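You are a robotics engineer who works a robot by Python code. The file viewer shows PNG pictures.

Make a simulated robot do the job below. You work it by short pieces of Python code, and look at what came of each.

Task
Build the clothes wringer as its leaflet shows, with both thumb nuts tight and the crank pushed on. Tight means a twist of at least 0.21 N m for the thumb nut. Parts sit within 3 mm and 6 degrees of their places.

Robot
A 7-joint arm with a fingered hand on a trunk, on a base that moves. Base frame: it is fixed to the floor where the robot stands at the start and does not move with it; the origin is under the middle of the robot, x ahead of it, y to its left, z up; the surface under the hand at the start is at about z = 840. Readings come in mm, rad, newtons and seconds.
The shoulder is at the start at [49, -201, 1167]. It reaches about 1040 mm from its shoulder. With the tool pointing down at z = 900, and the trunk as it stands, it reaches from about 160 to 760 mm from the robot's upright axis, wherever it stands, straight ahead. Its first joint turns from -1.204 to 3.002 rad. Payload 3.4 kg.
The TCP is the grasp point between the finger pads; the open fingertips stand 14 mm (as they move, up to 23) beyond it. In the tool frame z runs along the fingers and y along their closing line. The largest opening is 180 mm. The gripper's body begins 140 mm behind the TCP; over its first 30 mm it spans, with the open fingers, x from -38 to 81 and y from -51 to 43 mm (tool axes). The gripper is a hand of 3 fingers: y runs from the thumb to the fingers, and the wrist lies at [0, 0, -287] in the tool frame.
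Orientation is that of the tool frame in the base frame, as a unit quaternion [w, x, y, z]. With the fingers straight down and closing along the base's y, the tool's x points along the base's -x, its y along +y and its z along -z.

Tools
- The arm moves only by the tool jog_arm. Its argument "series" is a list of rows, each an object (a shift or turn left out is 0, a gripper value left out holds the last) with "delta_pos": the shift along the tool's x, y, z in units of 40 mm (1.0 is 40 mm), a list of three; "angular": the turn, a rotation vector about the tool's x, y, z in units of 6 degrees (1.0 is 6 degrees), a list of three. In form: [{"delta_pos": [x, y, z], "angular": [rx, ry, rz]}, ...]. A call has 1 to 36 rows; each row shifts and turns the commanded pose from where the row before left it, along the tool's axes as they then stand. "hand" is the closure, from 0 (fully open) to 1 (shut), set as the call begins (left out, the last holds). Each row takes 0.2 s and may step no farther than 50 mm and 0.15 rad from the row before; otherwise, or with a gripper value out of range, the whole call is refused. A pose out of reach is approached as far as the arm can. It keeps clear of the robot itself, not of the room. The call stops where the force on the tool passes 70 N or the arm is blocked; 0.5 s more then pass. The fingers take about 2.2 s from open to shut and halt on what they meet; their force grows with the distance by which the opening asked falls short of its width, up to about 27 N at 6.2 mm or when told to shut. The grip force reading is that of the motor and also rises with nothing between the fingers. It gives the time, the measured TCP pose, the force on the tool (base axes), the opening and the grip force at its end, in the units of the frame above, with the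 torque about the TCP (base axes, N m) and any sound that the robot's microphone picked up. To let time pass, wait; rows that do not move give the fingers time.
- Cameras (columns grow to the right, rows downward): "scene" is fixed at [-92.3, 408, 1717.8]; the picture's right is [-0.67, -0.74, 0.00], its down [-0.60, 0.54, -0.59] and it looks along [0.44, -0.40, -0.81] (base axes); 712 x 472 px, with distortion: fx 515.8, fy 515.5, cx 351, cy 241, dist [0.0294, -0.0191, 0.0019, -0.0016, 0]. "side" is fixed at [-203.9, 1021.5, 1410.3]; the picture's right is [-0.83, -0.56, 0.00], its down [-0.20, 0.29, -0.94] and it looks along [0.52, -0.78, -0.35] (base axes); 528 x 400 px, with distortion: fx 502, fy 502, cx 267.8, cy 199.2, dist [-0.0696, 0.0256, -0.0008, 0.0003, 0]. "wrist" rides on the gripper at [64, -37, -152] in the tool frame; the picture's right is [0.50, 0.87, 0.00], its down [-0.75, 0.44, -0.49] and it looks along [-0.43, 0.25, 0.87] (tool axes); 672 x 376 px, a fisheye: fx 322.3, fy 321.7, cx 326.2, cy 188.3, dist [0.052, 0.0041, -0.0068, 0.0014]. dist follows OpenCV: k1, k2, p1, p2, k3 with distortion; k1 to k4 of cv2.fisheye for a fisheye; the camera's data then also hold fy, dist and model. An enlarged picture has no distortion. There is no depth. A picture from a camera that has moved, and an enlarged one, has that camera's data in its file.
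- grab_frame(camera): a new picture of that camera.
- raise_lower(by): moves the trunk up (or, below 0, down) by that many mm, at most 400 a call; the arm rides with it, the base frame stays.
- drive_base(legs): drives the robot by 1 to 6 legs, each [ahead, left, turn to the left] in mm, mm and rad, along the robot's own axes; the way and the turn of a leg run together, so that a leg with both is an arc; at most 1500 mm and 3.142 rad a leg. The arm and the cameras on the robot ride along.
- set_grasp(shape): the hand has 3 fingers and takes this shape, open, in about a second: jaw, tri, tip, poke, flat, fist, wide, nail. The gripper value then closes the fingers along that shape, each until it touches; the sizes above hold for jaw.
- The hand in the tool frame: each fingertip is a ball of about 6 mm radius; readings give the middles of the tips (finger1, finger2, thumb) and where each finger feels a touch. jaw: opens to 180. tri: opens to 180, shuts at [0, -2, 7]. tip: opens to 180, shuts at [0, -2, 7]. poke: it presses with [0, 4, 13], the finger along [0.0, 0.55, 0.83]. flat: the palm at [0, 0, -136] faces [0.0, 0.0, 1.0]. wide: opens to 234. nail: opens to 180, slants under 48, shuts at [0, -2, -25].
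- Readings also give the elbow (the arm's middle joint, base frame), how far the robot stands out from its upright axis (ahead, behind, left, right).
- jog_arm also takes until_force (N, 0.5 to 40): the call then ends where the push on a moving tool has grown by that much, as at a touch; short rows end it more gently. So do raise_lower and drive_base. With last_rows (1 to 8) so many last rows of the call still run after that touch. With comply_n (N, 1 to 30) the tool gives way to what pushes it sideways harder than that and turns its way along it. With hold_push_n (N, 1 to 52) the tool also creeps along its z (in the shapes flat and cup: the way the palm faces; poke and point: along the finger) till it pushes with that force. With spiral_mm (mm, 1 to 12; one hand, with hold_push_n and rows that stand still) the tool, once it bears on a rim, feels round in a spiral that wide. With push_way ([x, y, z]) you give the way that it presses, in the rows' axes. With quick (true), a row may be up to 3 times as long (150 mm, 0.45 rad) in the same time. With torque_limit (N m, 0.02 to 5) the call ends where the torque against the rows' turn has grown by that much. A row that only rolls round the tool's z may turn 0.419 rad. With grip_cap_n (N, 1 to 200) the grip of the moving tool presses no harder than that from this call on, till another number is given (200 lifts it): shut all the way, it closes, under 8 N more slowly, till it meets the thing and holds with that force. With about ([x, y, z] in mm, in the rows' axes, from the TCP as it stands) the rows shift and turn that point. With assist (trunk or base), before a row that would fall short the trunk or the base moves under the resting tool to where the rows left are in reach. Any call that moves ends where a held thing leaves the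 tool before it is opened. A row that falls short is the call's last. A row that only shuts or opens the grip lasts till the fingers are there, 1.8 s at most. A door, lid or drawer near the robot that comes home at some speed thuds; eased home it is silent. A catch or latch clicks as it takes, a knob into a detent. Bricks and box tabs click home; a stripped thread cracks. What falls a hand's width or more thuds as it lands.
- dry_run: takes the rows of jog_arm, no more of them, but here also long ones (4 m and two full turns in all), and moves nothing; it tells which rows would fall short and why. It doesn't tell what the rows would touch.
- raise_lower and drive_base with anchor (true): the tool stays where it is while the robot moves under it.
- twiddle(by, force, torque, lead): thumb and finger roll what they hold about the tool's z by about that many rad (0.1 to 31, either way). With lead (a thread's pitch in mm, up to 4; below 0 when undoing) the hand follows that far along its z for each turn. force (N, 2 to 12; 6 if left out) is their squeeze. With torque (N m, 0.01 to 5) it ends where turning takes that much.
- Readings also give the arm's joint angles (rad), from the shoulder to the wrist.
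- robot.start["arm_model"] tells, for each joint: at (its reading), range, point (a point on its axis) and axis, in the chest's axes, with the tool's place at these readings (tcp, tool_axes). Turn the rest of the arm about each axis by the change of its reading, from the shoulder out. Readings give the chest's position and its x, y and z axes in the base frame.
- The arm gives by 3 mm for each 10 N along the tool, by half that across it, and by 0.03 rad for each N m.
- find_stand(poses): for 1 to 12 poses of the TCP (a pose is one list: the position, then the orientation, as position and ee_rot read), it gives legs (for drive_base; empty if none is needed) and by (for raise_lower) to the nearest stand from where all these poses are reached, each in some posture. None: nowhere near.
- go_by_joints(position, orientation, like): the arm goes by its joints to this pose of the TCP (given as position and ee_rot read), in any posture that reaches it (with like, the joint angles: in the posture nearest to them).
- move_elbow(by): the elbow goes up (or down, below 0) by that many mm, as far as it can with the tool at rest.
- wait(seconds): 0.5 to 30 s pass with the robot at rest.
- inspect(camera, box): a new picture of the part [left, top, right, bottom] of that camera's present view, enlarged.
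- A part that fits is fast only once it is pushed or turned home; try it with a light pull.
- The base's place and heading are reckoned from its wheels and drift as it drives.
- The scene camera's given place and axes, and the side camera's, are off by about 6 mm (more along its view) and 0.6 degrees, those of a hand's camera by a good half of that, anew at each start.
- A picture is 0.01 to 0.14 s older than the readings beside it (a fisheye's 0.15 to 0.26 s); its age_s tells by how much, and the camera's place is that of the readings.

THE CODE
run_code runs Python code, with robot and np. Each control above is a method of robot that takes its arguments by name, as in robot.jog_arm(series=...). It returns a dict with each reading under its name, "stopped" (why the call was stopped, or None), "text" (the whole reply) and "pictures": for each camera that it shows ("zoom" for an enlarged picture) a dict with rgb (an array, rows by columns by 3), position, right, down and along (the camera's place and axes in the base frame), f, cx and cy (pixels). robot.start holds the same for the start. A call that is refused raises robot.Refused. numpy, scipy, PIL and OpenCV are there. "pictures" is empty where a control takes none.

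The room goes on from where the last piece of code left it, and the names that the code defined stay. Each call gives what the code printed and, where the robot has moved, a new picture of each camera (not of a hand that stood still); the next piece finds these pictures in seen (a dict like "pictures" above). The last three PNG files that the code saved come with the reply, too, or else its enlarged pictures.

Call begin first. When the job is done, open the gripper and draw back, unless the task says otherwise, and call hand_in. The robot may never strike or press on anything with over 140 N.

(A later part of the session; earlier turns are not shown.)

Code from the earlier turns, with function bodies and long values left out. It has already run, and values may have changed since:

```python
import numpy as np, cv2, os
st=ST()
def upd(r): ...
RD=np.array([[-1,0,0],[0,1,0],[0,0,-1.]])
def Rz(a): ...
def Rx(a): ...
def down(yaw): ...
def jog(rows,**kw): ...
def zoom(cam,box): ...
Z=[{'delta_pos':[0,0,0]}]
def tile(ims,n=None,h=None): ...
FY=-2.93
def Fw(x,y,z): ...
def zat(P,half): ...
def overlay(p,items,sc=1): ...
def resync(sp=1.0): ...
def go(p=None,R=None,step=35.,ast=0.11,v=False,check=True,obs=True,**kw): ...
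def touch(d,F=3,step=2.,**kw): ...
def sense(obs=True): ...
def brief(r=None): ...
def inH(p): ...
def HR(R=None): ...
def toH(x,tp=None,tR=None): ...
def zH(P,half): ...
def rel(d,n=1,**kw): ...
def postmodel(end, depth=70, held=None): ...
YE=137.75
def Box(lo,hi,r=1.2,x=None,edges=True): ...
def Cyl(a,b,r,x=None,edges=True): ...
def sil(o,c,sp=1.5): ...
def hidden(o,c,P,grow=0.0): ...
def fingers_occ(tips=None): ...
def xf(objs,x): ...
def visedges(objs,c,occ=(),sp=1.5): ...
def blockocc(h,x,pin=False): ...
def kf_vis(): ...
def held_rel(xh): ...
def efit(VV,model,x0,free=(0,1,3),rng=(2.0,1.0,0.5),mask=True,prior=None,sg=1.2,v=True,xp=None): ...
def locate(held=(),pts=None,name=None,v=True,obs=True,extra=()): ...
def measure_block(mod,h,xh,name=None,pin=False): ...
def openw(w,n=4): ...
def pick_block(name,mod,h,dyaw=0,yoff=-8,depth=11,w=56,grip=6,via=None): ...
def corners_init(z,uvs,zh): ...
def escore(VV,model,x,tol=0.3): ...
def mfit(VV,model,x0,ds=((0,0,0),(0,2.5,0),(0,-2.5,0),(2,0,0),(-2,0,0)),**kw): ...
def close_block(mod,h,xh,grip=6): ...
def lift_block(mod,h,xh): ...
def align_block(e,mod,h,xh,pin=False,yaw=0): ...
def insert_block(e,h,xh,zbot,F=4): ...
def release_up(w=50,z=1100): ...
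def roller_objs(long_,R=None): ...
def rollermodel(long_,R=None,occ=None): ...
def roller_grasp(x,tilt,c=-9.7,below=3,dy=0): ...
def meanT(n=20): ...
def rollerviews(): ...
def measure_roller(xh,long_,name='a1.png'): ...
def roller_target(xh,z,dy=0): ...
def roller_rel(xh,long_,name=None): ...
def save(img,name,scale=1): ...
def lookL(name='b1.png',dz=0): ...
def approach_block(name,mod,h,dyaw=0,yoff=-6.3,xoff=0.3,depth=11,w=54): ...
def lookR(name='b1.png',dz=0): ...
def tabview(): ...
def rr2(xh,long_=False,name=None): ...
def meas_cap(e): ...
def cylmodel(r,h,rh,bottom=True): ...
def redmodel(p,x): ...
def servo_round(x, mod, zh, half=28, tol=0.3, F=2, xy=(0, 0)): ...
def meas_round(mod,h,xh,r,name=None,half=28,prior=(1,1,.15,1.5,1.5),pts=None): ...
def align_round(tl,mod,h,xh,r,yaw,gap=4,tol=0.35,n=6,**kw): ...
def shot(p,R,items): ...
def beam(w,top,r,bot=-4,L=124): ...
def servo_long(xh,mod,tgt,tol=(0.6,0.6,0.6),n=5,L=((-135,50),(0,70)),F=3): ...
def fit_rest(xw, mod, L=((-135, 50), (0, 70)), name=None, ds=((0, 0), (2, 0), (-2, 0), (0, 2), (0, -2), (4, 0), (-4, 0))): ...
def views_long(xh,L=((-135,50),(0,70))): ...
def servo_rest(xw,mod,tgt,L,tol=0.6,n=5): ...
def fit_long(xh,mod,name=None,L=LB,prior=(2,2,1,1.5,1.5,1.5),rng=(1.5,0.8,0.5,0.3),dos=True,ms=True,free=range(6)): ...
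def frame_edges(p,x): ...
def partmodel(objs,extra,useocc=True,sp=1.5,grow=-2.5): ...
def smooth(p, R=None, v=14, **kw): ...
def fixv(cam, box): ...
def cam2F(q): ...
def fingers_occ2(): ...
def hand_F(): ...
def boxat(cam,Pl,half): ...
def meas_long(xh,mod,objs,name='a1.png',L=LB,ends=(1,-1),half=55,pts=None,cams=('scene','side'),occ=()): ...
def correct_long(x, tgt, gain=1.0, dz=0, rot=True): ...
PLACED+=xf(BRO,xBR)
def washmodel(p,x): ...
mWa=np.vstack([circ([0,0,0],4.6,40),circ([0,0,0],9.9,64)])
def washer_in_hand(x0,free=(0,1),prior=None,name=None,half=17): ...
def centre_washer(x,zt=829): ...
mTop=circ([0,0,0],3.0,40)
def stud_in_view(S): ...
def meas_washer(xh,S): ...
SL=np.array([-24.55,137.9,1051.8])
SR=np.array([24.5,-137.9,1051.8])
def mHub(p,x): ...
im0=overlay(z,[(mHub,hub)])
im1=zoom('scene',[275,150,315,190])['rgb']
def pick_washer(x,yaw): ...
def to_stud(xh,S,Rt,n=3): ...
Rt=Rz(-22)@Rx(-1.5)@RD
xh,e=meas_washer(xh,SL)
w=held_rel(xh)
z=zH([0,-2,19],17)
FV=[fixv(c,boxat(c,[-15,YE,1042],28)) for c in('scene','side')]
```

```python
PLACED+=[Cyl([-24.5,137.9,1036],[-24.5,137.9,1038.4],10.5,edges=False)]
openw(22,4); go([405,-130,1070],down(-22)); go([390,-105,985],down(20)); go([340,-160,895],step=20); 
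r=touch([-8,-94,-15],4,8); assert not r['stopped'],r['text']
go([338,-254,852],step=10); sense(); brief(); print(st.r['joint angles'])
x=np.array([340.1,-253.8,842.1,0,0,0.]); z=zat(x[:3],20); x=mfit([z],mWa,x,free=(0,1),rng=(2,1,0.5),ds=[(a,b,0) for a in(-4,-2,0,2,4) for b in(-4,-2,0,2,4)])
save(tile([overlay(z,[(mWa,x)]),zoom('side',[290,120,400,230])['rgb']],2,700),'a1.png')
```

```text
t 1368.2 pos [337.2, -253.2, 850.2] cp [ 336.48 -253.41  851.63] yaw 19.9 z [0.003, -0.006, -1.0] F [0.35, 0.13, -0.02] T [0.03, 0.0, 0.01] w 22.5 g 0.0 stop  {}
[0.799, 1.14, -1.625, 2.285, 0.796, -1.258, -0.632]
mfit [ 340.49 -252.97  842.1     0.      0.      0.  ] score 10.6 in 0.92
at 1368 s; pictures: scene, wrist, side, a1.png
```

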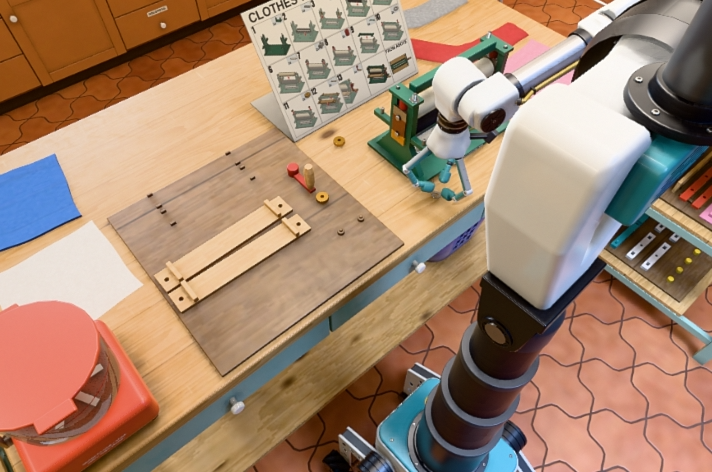

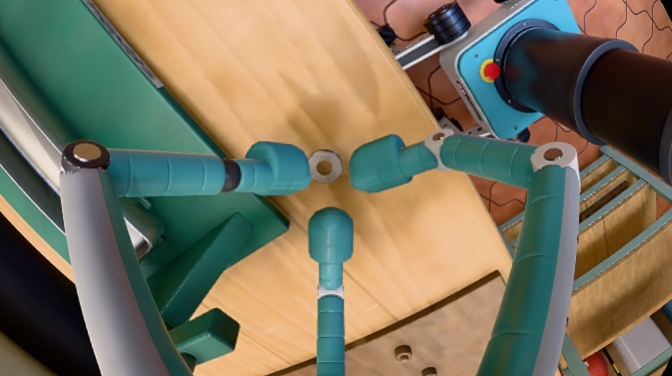

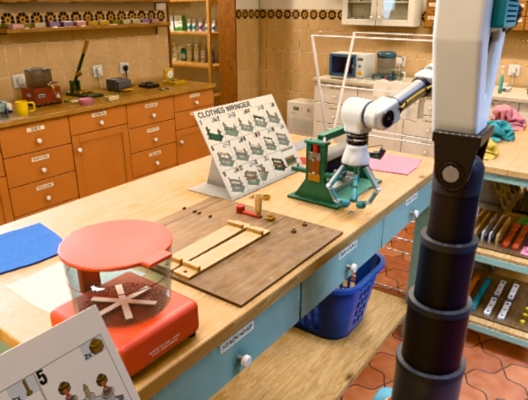

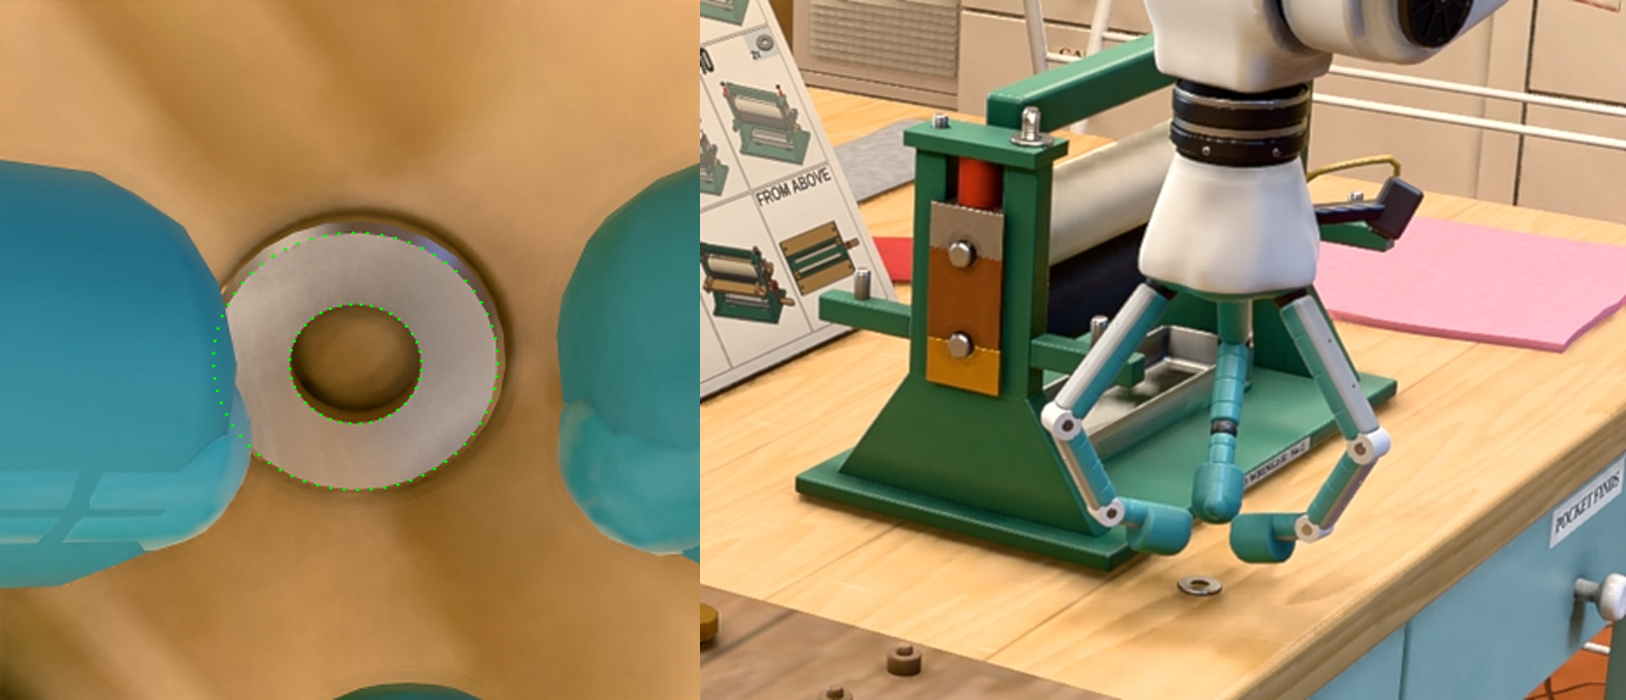

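```python
xh=pick_washer(x,20)
```

```text
mfit [ -0.06   0.88  12.67 -19.91   1.51   0.59] score 10.7 in 1.00
mfit [ -0.58  -0.09  12.91 -19.93   1.39   0.65] score 10.6 in 0.98
mfit [ -0.61  -0.18  12.91 -19.94   1.39   0.65] score 10.5 in 0.99
mfit [  0.66   0.88  12.04 -19.9    1.41   0.65] score 11.0 in 0.97
t 1379.0 pos [341.1, -253.8, 821.1] cp [ 339.89 -251.98  821.1 ] yaw 19.9 z [0.012, -0.024, -1.0] F [-0.3, 0.4, 1.5] T [-0.08, 0.0, 0.0] w 22.3 g 0.1 stop stopped in row 10: the force on the tool changed by as much  {'touch': [None, None, [-0.6, -15.4, -17.5]]}
t 1381.1 pos [340.9, -253.6, 821.0] cp [ 340.9 -253.6  821. ] yaw 19.9 z [0.013, -0.026, -1.0] F [-1.15, -1.23, 4.61] T [-0.02, -0.04, -0.02] w 18.8 g 0.0 stop  {'touch': [None, None, [0.4, -14.4, -18.4]]}
t 1382.5 pos [341.1, -253.8, 821.1] cp [ 341.1 -253.8  821.1] yaw 19.9 z [0.014, -0.024, -1.0] F [-0.25, -0.83, 6.2] T [-0.01, -0.02, 0.03] w 15.5 g 2.6 stop  {'touch': [[8.9, 5.4, -21.3], [-8.2, 4.6, -21.1], [-1.1, -10.8, -20.6]]}
t 1383.5 pos [341.0, -253.6, 821.3] cp [ 341.  -253.6  821.3] yaw 19.9 z [0.012, -0.024, -1.0] F [-0.93, -0.38, 5.86] T [-0.05, -0.03, -0.02] w 15.1 g 3.8 stop  {'touch': [[8.6, 5.4, -21.3], [-8.1, 4.0, -20.9], [-1.0, -11.5, -20.5]]}
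mfit [ -0.11  -0.91  20.73 -19.91   1.41   0.72] score 7.4 in 1.00
t 1385.7 pos [340.3, -252.4, 828.2] cp [ 341.  -253.6  829.3] yaw 19.8 z [0.01, -0.025, -1.0] F [-0.07, 0.17, -0.2] T [-0.01, -0.02, -0.01] w 14.6 g 3.3 stop  {'touch': [[8.2, 5.5, -20.1], [-8.2, 5.0, -20.0], [-1.1, -11.9, -18.9]]}
mfit [ -0.02  -1.13  20.54 -19.91   1.41   0.72] score 6.2 in 0.95
at 1386 s; pictures: scene, wrist, side, a1.png
```

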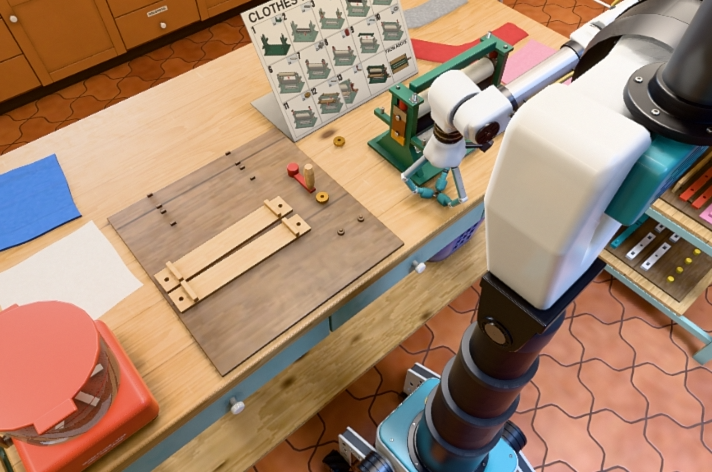

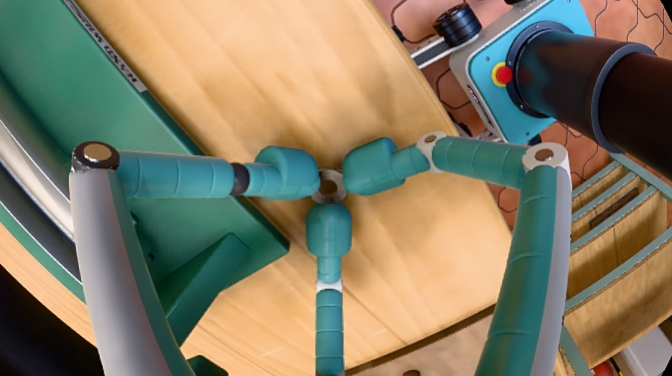

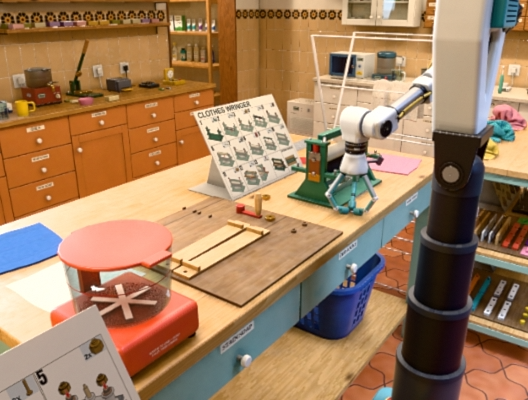

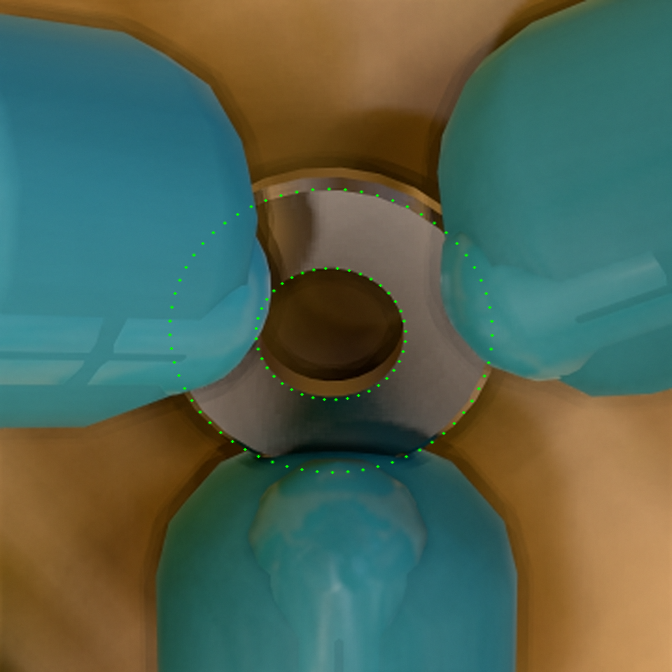

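```python
ims=[]
for k in range(4):
    sense(obs=False); brief()
    z=inH(zH([0,-1,20],17)); x2=efit([z],mWa,xh,free=(0,1),rng=(0.8,0.4)); ims.append(overlay(z,[(mWa,xh)]))
    if st.r['width']<10: break
    upd(robot.wait(seconds=6))
save(tile(ims,2,600),'a1.png')
```

```text
t 1386.2 pos [340.3, -252.3, 828.2] cp [ 341.  -253.6  829.3] yaw 19.8 z [0.01, -0.025, -1.0] F [0.22, -0.32, 0.25] T [-0.01, -0.01, 0.02] w 14.6 g 3.7 stop  {'touch': [[8.1, 5.6, -20.9], [-8.0, 4.4, -20.1], [-1.2, -11.1, -18.7]]}
fit [ -0.02  -1.13  20.54 -19.91   1.41   0.72] n 62 med 0.12 in 0.95
t 1392.7 pos [340.3, -252.3, 828.1] cp [ 341.  -253.6  829.3] yaw 19.8 z [0.01, -0.025, -1.0] F [0.27, -0.2, 0.08] T [0.02, 0.0, -0.01] w 9.2 g 0.1 stop  {}
fit [ -0.08  -2.01  20.54 -19.91   1.41   0.72] n 17 med 0.16 in 0.82
at 1393 s; pictures: scene, wrist, side, a1.png
```

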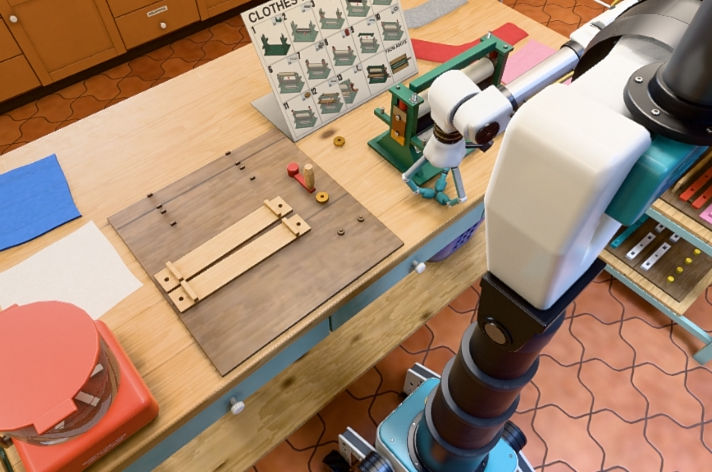

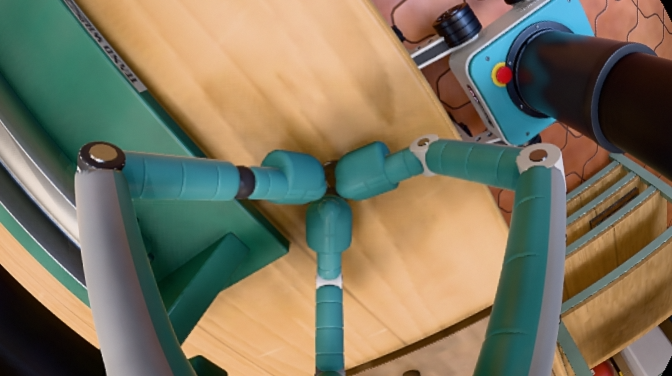

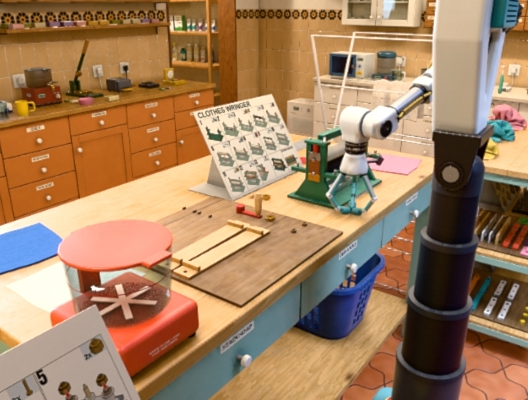

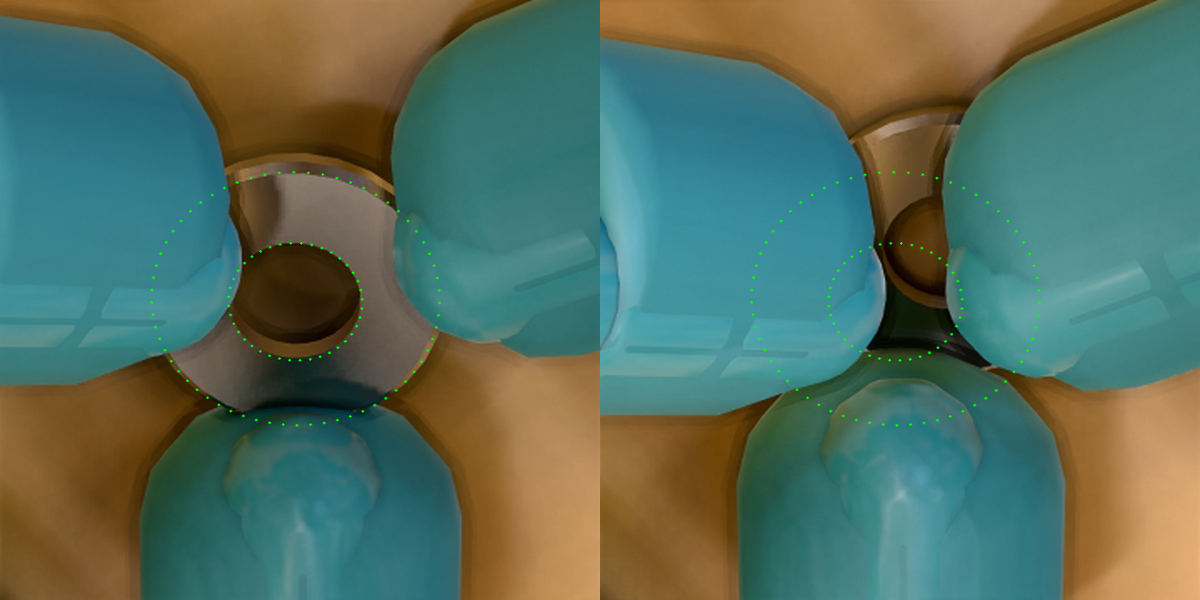

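```python
go(st.cp+[0,0,22],step=8); openw(22,4); sense()
x=np.array([341,-253,842.1,0,0,0.]); z=zat(x[:3],20); x=mfit([z],mWa,x,free=(0,1),rng=(2,1,0.5),ds=[(a,b,0) for a in(-4,-2,0,2,4) for b in(-4,-2,0,2,4)]); im0=overlay(z,[(mWa,x)])
def pick_washer(x,yaw,push=4,tilt=-1.5,yo=-1.0,cap=4):
    Rt=Rz(yaw)@Rx(tilt)@RD; openw(22,4); off=np.array([0,yo,0])
    p=x[:3]-HR(Rt)@(off+[0,0,12.5])+(st.cp-st.fp)*[1,1,0]
    go(p+[0,0,15],Rt,step=8,obs=False); r=touch([0,0,-15],2.5,2); assert not r['stopped'],r['text']
    for it in range(4):
        sense(obs=False); xh=washer_in_hand(toH(x)); e=HR()@(xh[:3]-off); e[2]=0
        if np.abs(e).max()<0.6: break
        go(st.cp+e*0.6,obs=False)
    r=touch([0,0,-10],2.5,1); brief()
    r=upd(robot.jog_arm(series=Z*4,hold_push_n=push)); resync(); brief()
    r=upd(robot.jog_arm(series=Z*6,hand=1.0,grip_cap_n=2.5,hold_push_n=push)); resync(); brief(); print(r['fingertips'])
    r=upd(robot.jog_arm(series=Z*3,hand=1.0,grip_cap_n=cap,hold_push_n=push)); resync(); brief()
    sense(obs=False); h=toH(x); xh=washer_in_hand(np.r_[0,-1.5,h[2:]])
    go(st.cp+[0,0,6],step=2,obs=False); sense(obs=False); brief(); xh=washer_in_hand(xh,free=(0,1,2),prior=[1,1,.3]); return xh
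def hold_test(xh,n=3,T=6):
    ims=[]
    for k in range(n):
        upd(robot.wait(seconds=T)); sense(obs=False); brief()
        z=inH(zH([0,-1,20],17)); ims.append(overlay(z,[(mWa,xh)]))
        if st.r['width']<12: break
        efit([z],mWa,xh,free=(0,1),rng=(0.8,0.4))
    return ims
xh=pick_washer(x,20); im1=overlay(st.z,[(mWa,xh)])
save(tile([im0,im1]+hold_test(xh),3,500),'a1.png')
```

```text
t 1393.4 pos [340.5, -252.7, 828.2] cp [ 340.5 -252.7  828.2] yaw 19.8 z [0.01, -0.025, -1.0] F [0.3, -0.5, 1.1] T [0.02, -0.02, 0.0] w 0.2 g 4.3 stop stopped in row 1: the held thing left the tool; the commande {}
Traceback (most recent call last):
  File "code154", line 1, in <module>
    go(st.cp+[0,0,22],step=8); openw(22,4); sense()
    ~~^^^^^^^^^^^^^^^^^^^^^^^
  File "code29", line 26, in go
    resync(); brief(); raise RuntimeError('STOPPED: '+r['stopped'])
                       ^^^^^^^^^^^^^^^^^^^^^^^^^^^^^^^^^^^^^^^^^^^^
RuntimeError: STOPPED: stopped in row 1: the held thing left the tool; the commanded pose is now the measured one
at 1393 s; pictures: scene, wrist, side
```

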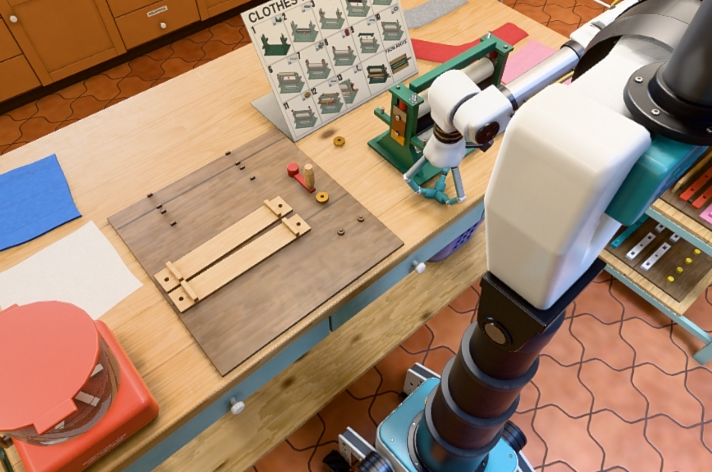

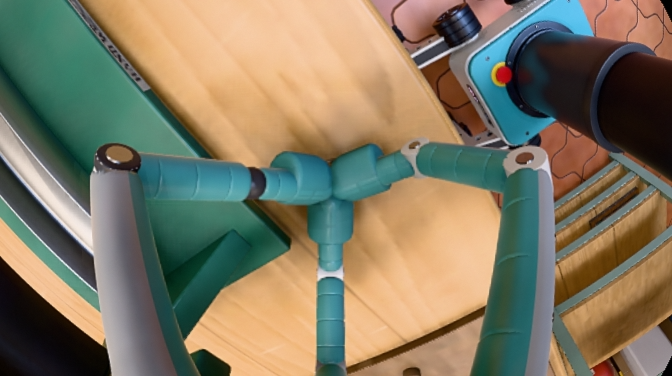

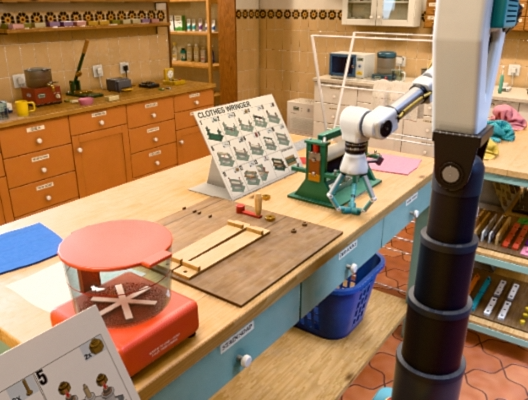

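```python
openw(22,4); go(st.cp+[0,0,22],step=8); sense()
x=np.array([341,-253,842.1,0,0,0.]); z=zat(x[:3],20); x=mfit([z],mWa,x,free=(0,1),rng=(2,1,0.5),ds=[(a,b,0) for a in(-4,-2,0,2,4) for b in(-4,-2,0,2,4)]); im0=overlay(z,[(mWa,x)])
def pick_washer(x,yaw,push=4,tilt=-1.5,yo=-1.0,cap=4):
    Rt=Rz(yaw)@Rx(tilt)@RD; openw(22,4); off=np.array([0,yo,0])
    p=x[:3]-HR(Rt)@(off+[0,0,12.5])+(st.cp-st.fp)*[1,1,0]
    go(p+[0,0,15],Rt,step=8,obs=False); r=touch([0,0,-15],2.5,2); assert not r['stopped'],r['text']
    for it in range(4):
        sense(obs=False); xh=washer_in_hand(toH(x)); e=HR()@(xh[:3]-off); e[2]=0
        if np.abs(e).max()<0.6: break
        go(st.cp+e*0.6,obs=False)
    r=touch([0,0,-10],2.5,1); brief()
    r=upd(robot.jog_arm(series=Z*4,hold_push_n=push)); resync(); brief()
    r=upd(robot.jog_arm(series=Z*6,hand=1.0,grip_cap_n=2.5,hold_push_n=push)); resync(); brief(); print(r['fingertips'])
    r=upd(robot.jog_arm(series=Z*3,hand=1.0,grip_cap_n=cap,hold_push_n=push)); resync(); brief()
    sense(obs=False); h=toH(x); xh=washer_in_hand(np.r_[0,-1.5,h[2:]])
    go(st.cp+[0,0,6],step=2,obs=False); sense(obs=False); brief(); xh=washer_in_hand(xh,free=(0,1,2),prior=[1,1,.3]); return xh
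def hold_test(xh,n=3,T=6):
    ims=[]
    for k in range(n):
        upd(robot.wait(seconds=T)); sense(obs=False); brief()
        z=inH(zH([0,-1,20],17)); ims.append(overlay(z,[(mWa,xh)]))
        if st.r['width']<12: break
        efit([z],mWa,xh,free=(0,1),rng=(0.8,0.4))
    return ims
assert st.q>0.85
xh=pick_washer(x,20); im1=overlay(st.z,[(mWa,xh)])
save(tile([im0,im1]+hold_test(xh),3,500),'a1.png')
```

```text
mfit [ 336.78 -252.86  842.1     0.      0.      0.  ] score 10.6 in 0.95
mfit [  0.19  -0.97  13.33 -19.85   1.44   0.57] score 10.9 in 1.00
t 1402.8 pos [336.3, -253.4, 822.0] cp [ 336.56 -252.15  822.  ] yaw 19.8 z [0.01, -0.025, -1.0] F [0.5, 0.2, 0.7] T [0.0, 0.01, -0.03] w 22.3 g 0.0 stop stopped in row 9: the force on the tool changed by as much a {}
t 1403.8 pos [336.0, -253.2, 821.7] cp [ 336.  -253.2  821.7] yaw 19.8 z [0.011, -0.027, -1.0] F [0.19, -0.38, 3.13] T [-0.06, 0.0, 0.02] w 22.9 g 0.1 stop  {'touch': [[15.1, 9.0, -19.2], None, [-0.2, -17.0, -18.0]]}
t 1405.2 pos [336.0, -252.9, 821.7] cp [ 336.  -252.9  821.7] yaw 19.8 z [0.01, -0.025, -1.0] F [-0.5, -0.51, 4.21] T [0.0, -0.04, -0.01] w 15.8 g 2.0 stop  {'touch': [[7.5, 4.4, -21.2], [-8.0, 4.8, -20.5], [-0.6, -10.7, -20.1]]}
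[[11.7, 7.6, -25.3], [-12.2, 6.4, -25.1], [0.4, -13.6, -24.2]]
t 1406.0 pos [337.9, -252.7, 821.3] cp [ 337.9 -252.7  821.3] yaw 19.8 z [0.01, -0.025, -1.0] F [-0.4, 0.4, 3.59] T [-0.02, -0.01, -0.06] w 15.7 g 4.0 stop  {'touch': [[8.6, 4.8, -21.0], [-7.7, 4.0, -21.6], [-0.9, -10.9, -20.1]]}
mfit [  0.51  -1.08  20.44 -19.9    1.42   0.65] score 7.6 in 1.00
t 1408.0 pos [335.6, -251.8, 825.1] cp [ 337.9 -252.7  827.3] yaw 19.8 z [0.01, -0.025, -1.0] F [0.16, -0.33, 0.06] T [-0.02, -0.04, 0.0] w 15.1 g 4.7 stop  {'touch': [[7.9, 4.4, -20.1], [-8.4, 3.2, -18.7], [-2.0, -11.9, -19.3]]}
mfit [  0.18  -1.66  20.31 -19.9    1.42   0.65] score 7.9 in 0.93
t 1414.5 pos [335.5, -251.7, 825.0] cp [ 337.9 -252.7  827.3] yaw 19.8 z [0.01, -0.025, -1.0] F [-0.11, 0.06, -0.19] T [0.0, -0.05, -0.01] w 0.0 g 3.8 stop  {}
at 1414 s; pictures: scene, wrist, side, a1.png
```

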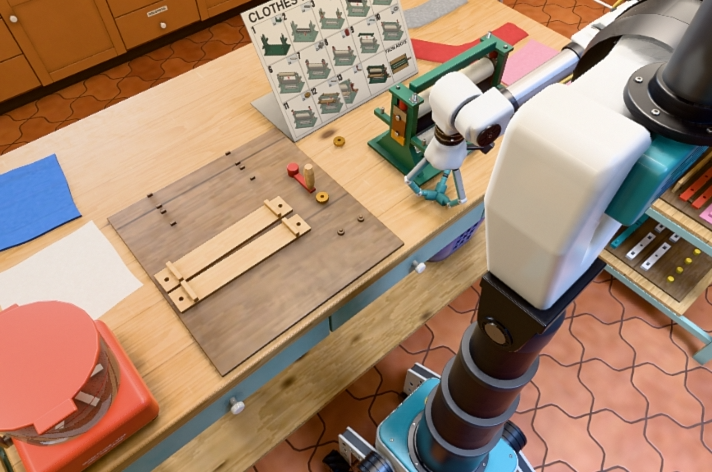

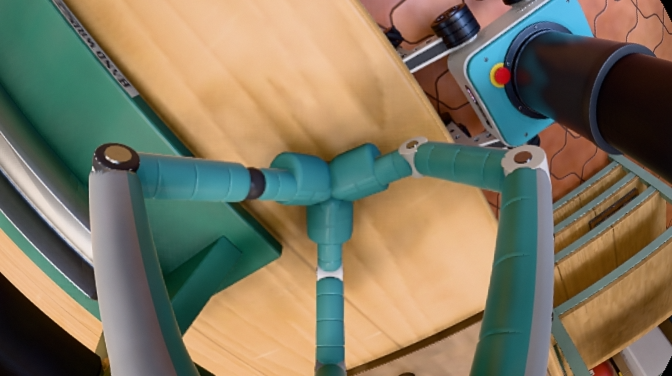

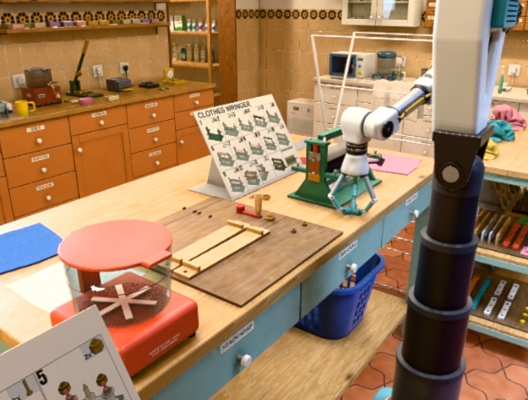

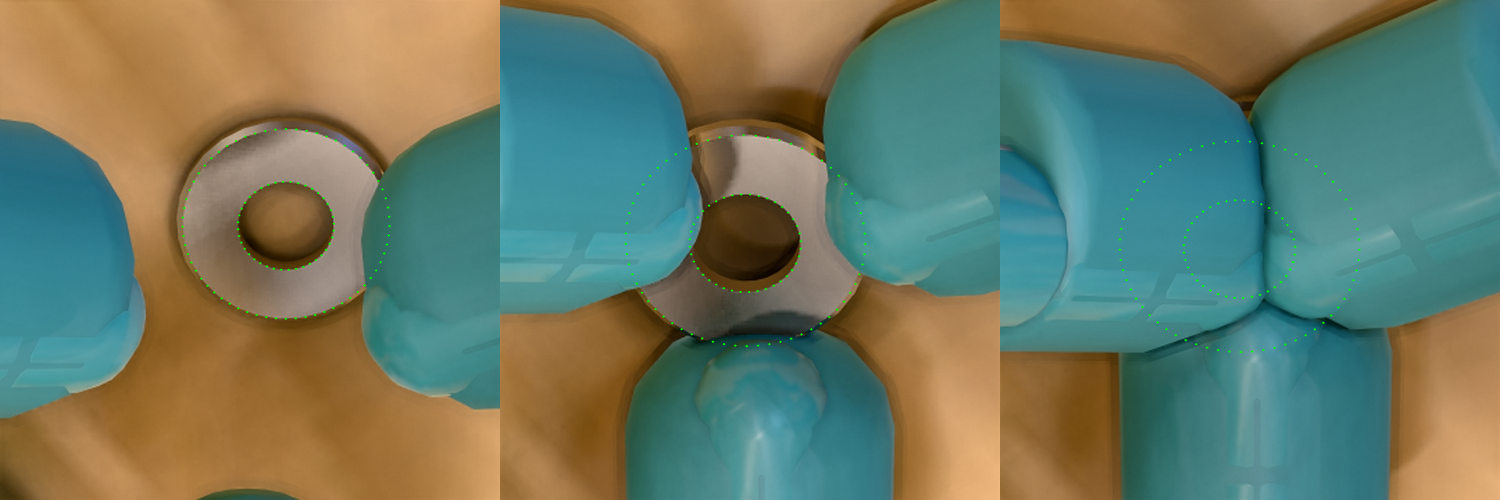

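```python
openw(22,4); 
try: go(st.cp+[0,0,22],step=8)
except RuntimeError: go(st.cp+[0,0,22],step=8)
sense()
x=np.array([336,-252,842.1,0,0,0.]); z=zat(x[:3],20); x=mfit([z],mWa,x,free=(0,1),rng=(2,1,0.5),ds=[(a,b,0) for a in(-4,-2,0,2,4) for b in(-4,-2,0,2,4)]); im0=overlay(z,[(mWa,x)])
assert st.q>0.85
Rt=down(20); openw(28,4)
p=x[:3]-[0,0,12.5]+(st.cp-st.fp)*[1,1,0]; go(p+[0,0,15],Rt,step=8,obs=False); r=touch([0,0,-15],2.5,2); r=touch([0,0,-10],2.5,1); brief()
r=upd(robot.jog_arm(series=Z*4,hold_push_n=3)); resync(); brief()
r=upd(robot.jog_arm(series=Z*6,hand=1.0,grip_cap_n=3.5,hold_push_n=3)); resync(); brief()
p0=st.cp.copy(); P=[p0+[0,0,8],p0+[0,0,16],p0+[0,6,23],p0+[2,25,25],p0+[4,55,25],p0+[6,90,25],p0+[8,125,25],p0+[10,160,25],p0+[13,195,25],p0+[17,230,25],p0+[22,260,25],p0+[27,285,22],p0+[31,300,17],p0+[33,307,13],p0+[33,309,11]]
rows=[]; q=p0
for a in P: rows.append({'delta_pos':(st.cR.T@(a-q)/40).tolist()}); q=a
print(robot.dry_run(series=rows)['text'][:80])
r=jog(rows); resync(); brief(); openw(24,4); go(st.cp+[0,0,28],step=10); sense()
save(tile([im0,zH([0,0,-12],40)['rgb']],2,600),'a1.png')
```

```text
mfit [ 334.24 -252.85  842.1     0.      0.      0.  ] score 11.4 in 0.93
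t 1424.1 pos [335.0, -252.9, 821.7] cp [ 334.39 -252.81  821.7 ] yaw 20.1 z [-0.001, -0.004, -1.0] F [0.2, 0.4, 1.2] T [-0.03, -0.04, -0.01] w 27.8 g 0.1 stop stopped in row 10: the force on the tool changed by as much  {'touch': [None, None, [-0.2, -18.9, -17.4]]}
t 1425.0 pos [334.2, -252.0, 821.8] cp [ 334.2 -252.   821.8] yaw 20.1 z [0.001, -0.006, -1.0] F [-0.88, -0.04, 2.79] T [-0.02, -0.02, -0.01] w 28.3 g 0.1 stop  {'touch': [None, None, [0.0, -20.3, -16.6]]}
t 1427.0 pos [334.0, -251.9, 821.4] cp [ 334.  -251.9  821.4] yaw 20.1 z [-0.001, -0.004, -1.0] F [-0.15, 0.1, 2.1] T [0.01, -0.01, -0.02] w 15.0 g 3.4 stop  {'touch': [[7.8, 4.5, -20.2], [-7.5, 5.6, -19.9], [-1.2, -11.1, -20.2]]}
every row is in reach
fingertips at the last pose, as now bent (base frame): [[3
t 1430.3 pos [367.4, 56.1, 834.4] cp [367.4  56.1 834.4] yaw 20.1 z [-0.001, -0.004, -1.0] F [0.2, -0.1, -0.1] T [-0.02, -0.02, 0.0] w 14.9 g 4.2 stop  {'touch': [[8.5, 5.0, -19.8], [-8.1, 3.9, -20.1], [-2.1, -10.8, -18.5]]}
at 1434 s; pictures: scene, wrist, side, a1.png
```

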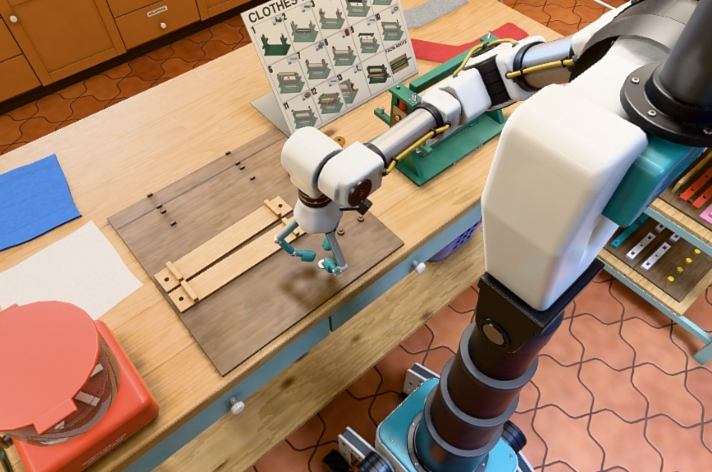

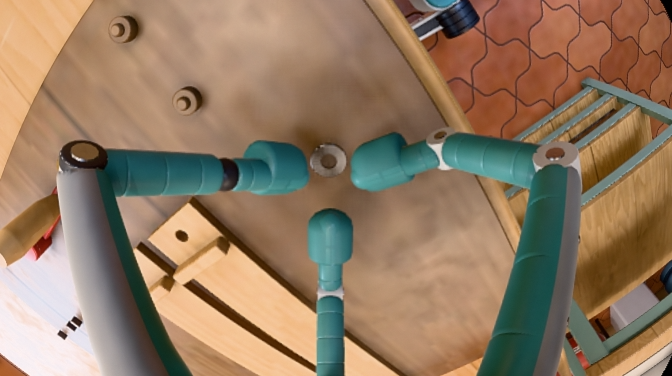

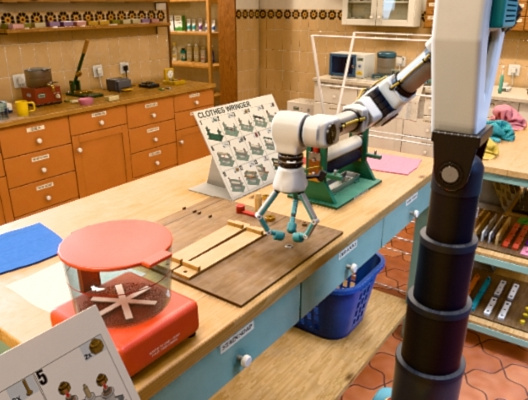

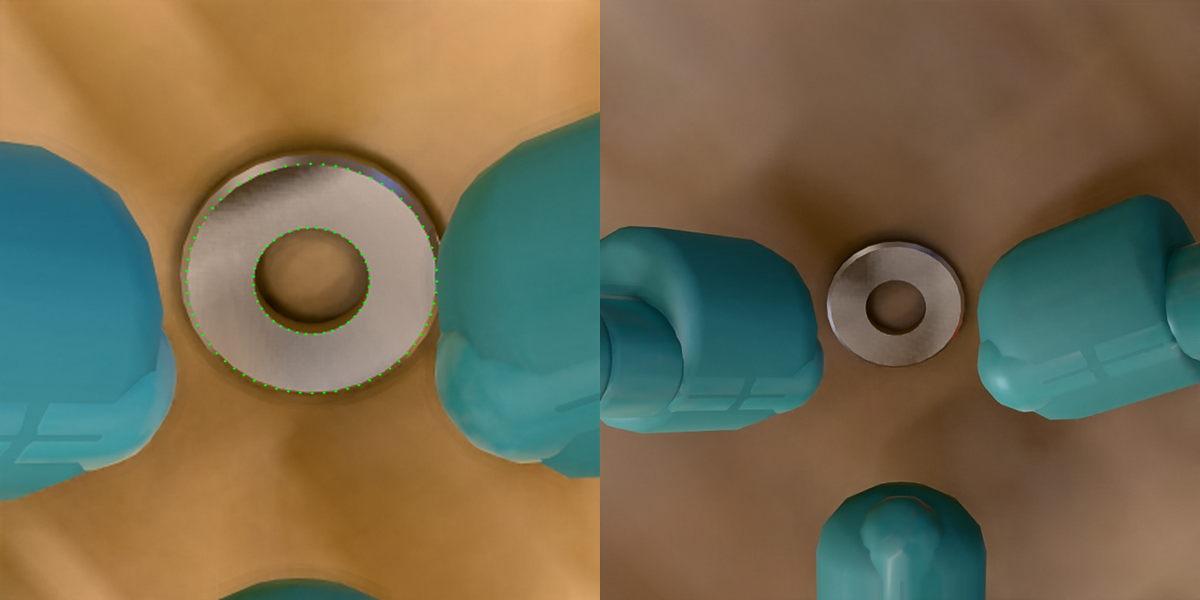

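```python
x=np.array([367,55,849.9,0,0,0.]); z=zat(x[:3],20); x=mfit([z],mWa,x,free=(0,1),rng=(2,1,0.5),ds=[(a,b,0) for a in(-4,-2,0,2,4) for b in(-4,-2,0,2,4)])
assert st.q>0.85
xh=pick_washer(x,32,push=6,yo=0); im1=overlay(st.z,[(mWa,xh)])
save(tile([im1]+hold_test(xh),2,500),'a1.png')
```

```text
mfit [367.16  55.55 849.9    0.     0.     0.  ] score 11.6 in 0.97
mfit [  0.84   0.85  13.22 -32.09   1.15   0.62] score 10.8 in 0.99
mfit [ -0.04  -0.19  13.3  -32.11   1.2    0.61] score 10.5 in 1.00
t 1441.4 pos [366.2, 56.4, 830.6] cp [367.39  56.1  830.6 ] yaw 32.2 z [0.012, -0.021, -1.0] F [0.1, -0.1, 1.5] T [-0.05, 0.01, -0.01] w 22.5 g 0.1 stop stopped in row 9: the force on the tool changed by as much a {'touch': [None, None, [-0.1, -15.7, -17.5]]}
t 1442.5 pos [366.5, 56.2, 830.1] cp [366.5  56.2 830.1] yaw 32.2 z [0.017, -0.022, -1.0] F [-0.49, -0.63, 4.39] T [-0.06, -0.04, -0.06] w 22.6 g 0.1 stop  {'touch': [None, None, [0.2, -16.0, -17.8]]}
t 1443.9 pos [368.8, 56.2, 830.7] cp [368.8  56.2 830.7] yaw 32.2 z [0.017, -0.022, -1.0] F [0.1, -0.92, 5.75] T [-0.02, -0.02, 0.0] w 15.7 g 2.5 stop  {'touch': [[8.7, 4.9, -21.0], [-8.0, 6.9, -20.7], [0.5, -11.5, -19.9]]}
[[11.1, 7.6, -25.4], [-11.8, 6.7, -25.3], [0.1, -13.3, -25.9]]
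t 1444.7 pos [368.6, 56.6, 830.6] cp [368.6  56.6 830.6] yaw 32.2 z [0.017, -0.022, -1.0] F [-0.11, -0.58, 5.48] T [0.04, 0.0, 0.03] w 15.7 g 3.7 stop  {'touch': [[8.3, 5.3, -21.3], [-7.9, 5.0, -21.3], [1.1, -10.8, -20.4]]}
mfit [  0.35  -0.46  19.53 -32.1    1.13   0.76] score 8.7 in 1.00
t 1446.7 pos [368.2, 55.5, 833.3] cp [368.6  56.6 836.6] yaw 32.0 z [0.012, -0.021, -1.0] F [0.17, 0.04, -0.05] T [-0.02, -0.02, 0.0] w 15.3 g 4.3 stop  {'touch': [[6.9, 6.1, -19.9], [-7.7, 6.5, -19.6], [0.8, -11.0, -19.4]]}
mfit [  0.33  -0.66  19.44 -32.1    1.13   0.76] score 8.3 in 0.99
t 1453.2 pos [368.1, 55.5, 833.3] cp [368.6  56.6 836.6] yaw 32.0 z [0.012, -0.021, -1.0] F [-0.18, -0.32, -0.34] T [0.0, 0.01, 0.03] w 15.4 g 3.9 stop  {'touch': [[6.2, 5.8, -19.9], [-8.2, 5.1, -20.3], [1.0, -12.2, -19.2]]}
fit [  0.43  -0.74  19.44 -32.1    1.13   0.76] n 65 med 0.05 in 0.97
t 1459.7 pos [368.1, 55.5, 833.3] cp [368.6  56.6 836.6] yaw 32.0 z [0.012, -0.021, -1.0] F [0.35, -0.17, 0.02] T [-0.02, 0.02, 0.0] w 15.9 g 4.0 stop  {'touch': [[6.9, 6.6, -20.3], [-8.3, 6.2, -20.3], [0.8, -11.3, -20.6]]}
fit [  0.32  -0.4   19.44 -32.1    1.13   0.76] n 63 med 0.03 in 0.97
t 1466.2 pos [368.1, 55.5, 833.3] cp [368.6  56.6 836.6] yaw 32.0 z [0.012, -0.021, -1.0] F [0.62, -0.03, -0.21] T [0.0, 0.02, 0.02] w 15.9 g 4.0 stop  {'touch': [[7.1, 5.4, -19.5], [-8.0, 6.4, -20.4], [1.1, -11.1, -19.7]]}
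fit [  0.32  -0.4   19.44 -32.1    1.13   0.76] n 63 med 0.03 in 0.97
at 1466 s; pictures: scene, wrist, side, a1.png
```

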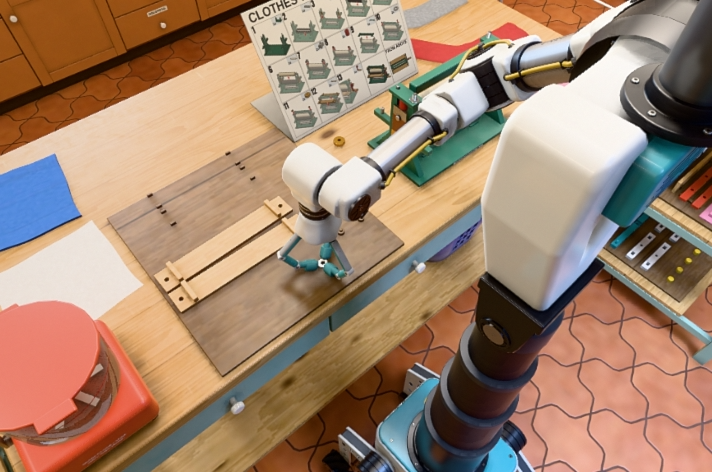

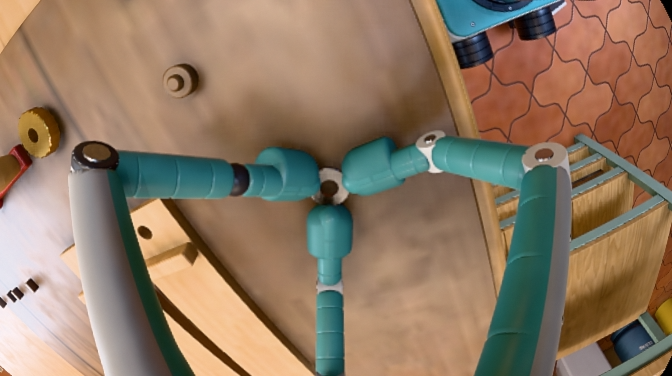

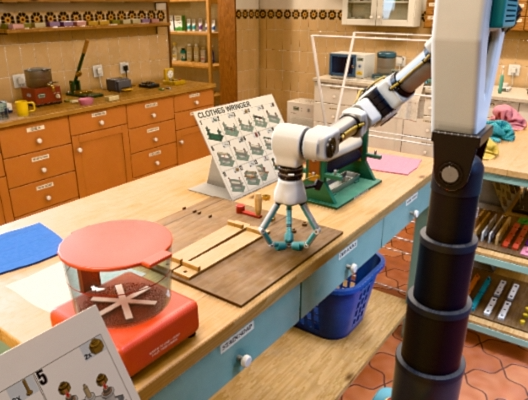

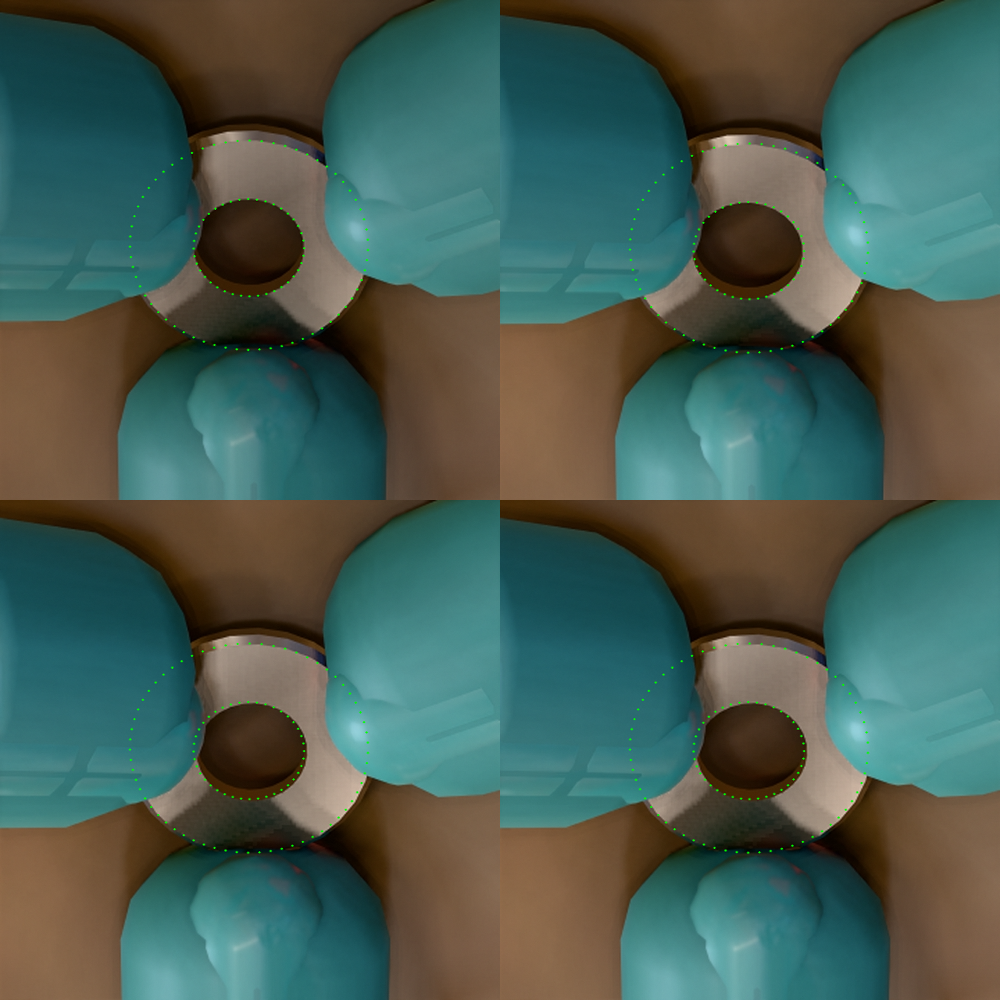

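```python
x0=washer_in_hand(xh)
go(st.cp+[0,0,2],step=2,obs=False)
for k in range(2): go(st.cp+[10,50,0],step=25,obs=False); go(st.cp-[10,50,0],step=25,obs=False)
for k in range(4): go(st.cp+[0.7*(-1)**k,0.5*(-1)**k,0],obs=False); sense(obs=False)
brief(); x1=washer_in_hand(x0)
if st.r['width']>13 and np.abs(x1-x0)[:2].max()<0.45:
    xh=x1.copy(); xh[2]=20.2; xh=washer_in_hand(xh)
    Rt=Rz(38)@Rx(-1.5)@RD
    smooth([410,-60,1068],Rt,v=35)
    xh=to_stud(xh,SR,Rt); brief()
    FV=[fixv(c,boxat(c,SR+[0,0,3],22)) for c in('scene','side')]; w=held_rel(xh)
    save(tile([overlay(st.z,[(mWa,xh)]),overlay(st.VV[0],[st.mo])]+[overlay(q,[(mWa,w),(mTop,np.r_[SR,0,0,0])]) for q in FV],2,650),'a1.png')
```

```text
mfit [  0.32  -0.4   19.44 -32.1    1.13   0.76] score 8.2 in 0.97
t 1475.6 pos [367.8, 55.5, 837.6] cp [368.6  56.6 838.6] yaw 32.0 z [0.012, -0.021, -1.0] F [-0.02, -0.42, -0.08] T [0.01, -0.03, -0.01] w 15.8 g 3.7 stop  {'touch': [[7.1, 7.4, -20.0], [-8.0, 5.5, -19.8], [0.8, -11.2, -19.2]]}
mfit [  0.33  -0.49  19.44 -32.1    1.13   0.76] score 8.3 in 0.97
mfit [ -0.    -0.72  20.2  -32.1    1.13   0.76] score 7.6 in 1.00
mfit [ -0.64  -1.2   20.17 -32.1    1.13   0.76] score 7.6 in 0.98
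fit [-2.06 -0.18  0.08 -0.04  0.04  0.02] n 1415 med 0.19 in 0.61
washer [  24.49 -136.59 1063.  ] err [-0.01  1.31 11.2 ]
mfit [ -1.02  -1.25  20.17 -32.1    1.13   0.76] score 7.2 in 0.98
fit [-0.17 -0.95  0.11 -0.03  0.   -0.04] n 1380 med 0.20 in 0.62
washer [  24.69 -137.77 1057.79] err [0.19 0.13 5.99]
t 1488.1 pos [480.1, -541.3, 1038.3] cp [ 479.53 -540.47 1037.59] yaw 37.8 z [0.015, -0.025, -1.0] F [0.4, 0.14, 0.52] T [0.0, -0.01, -0.02] w 14.4 g 3.8 stop  {'touch': [[8.1, 5.9, -18.7], [-6.9, 5.2, -19.0], [1.3, -12.0, -19.6]]}
at 1488 s; pictures: scene, wrist, side, a1.png
```

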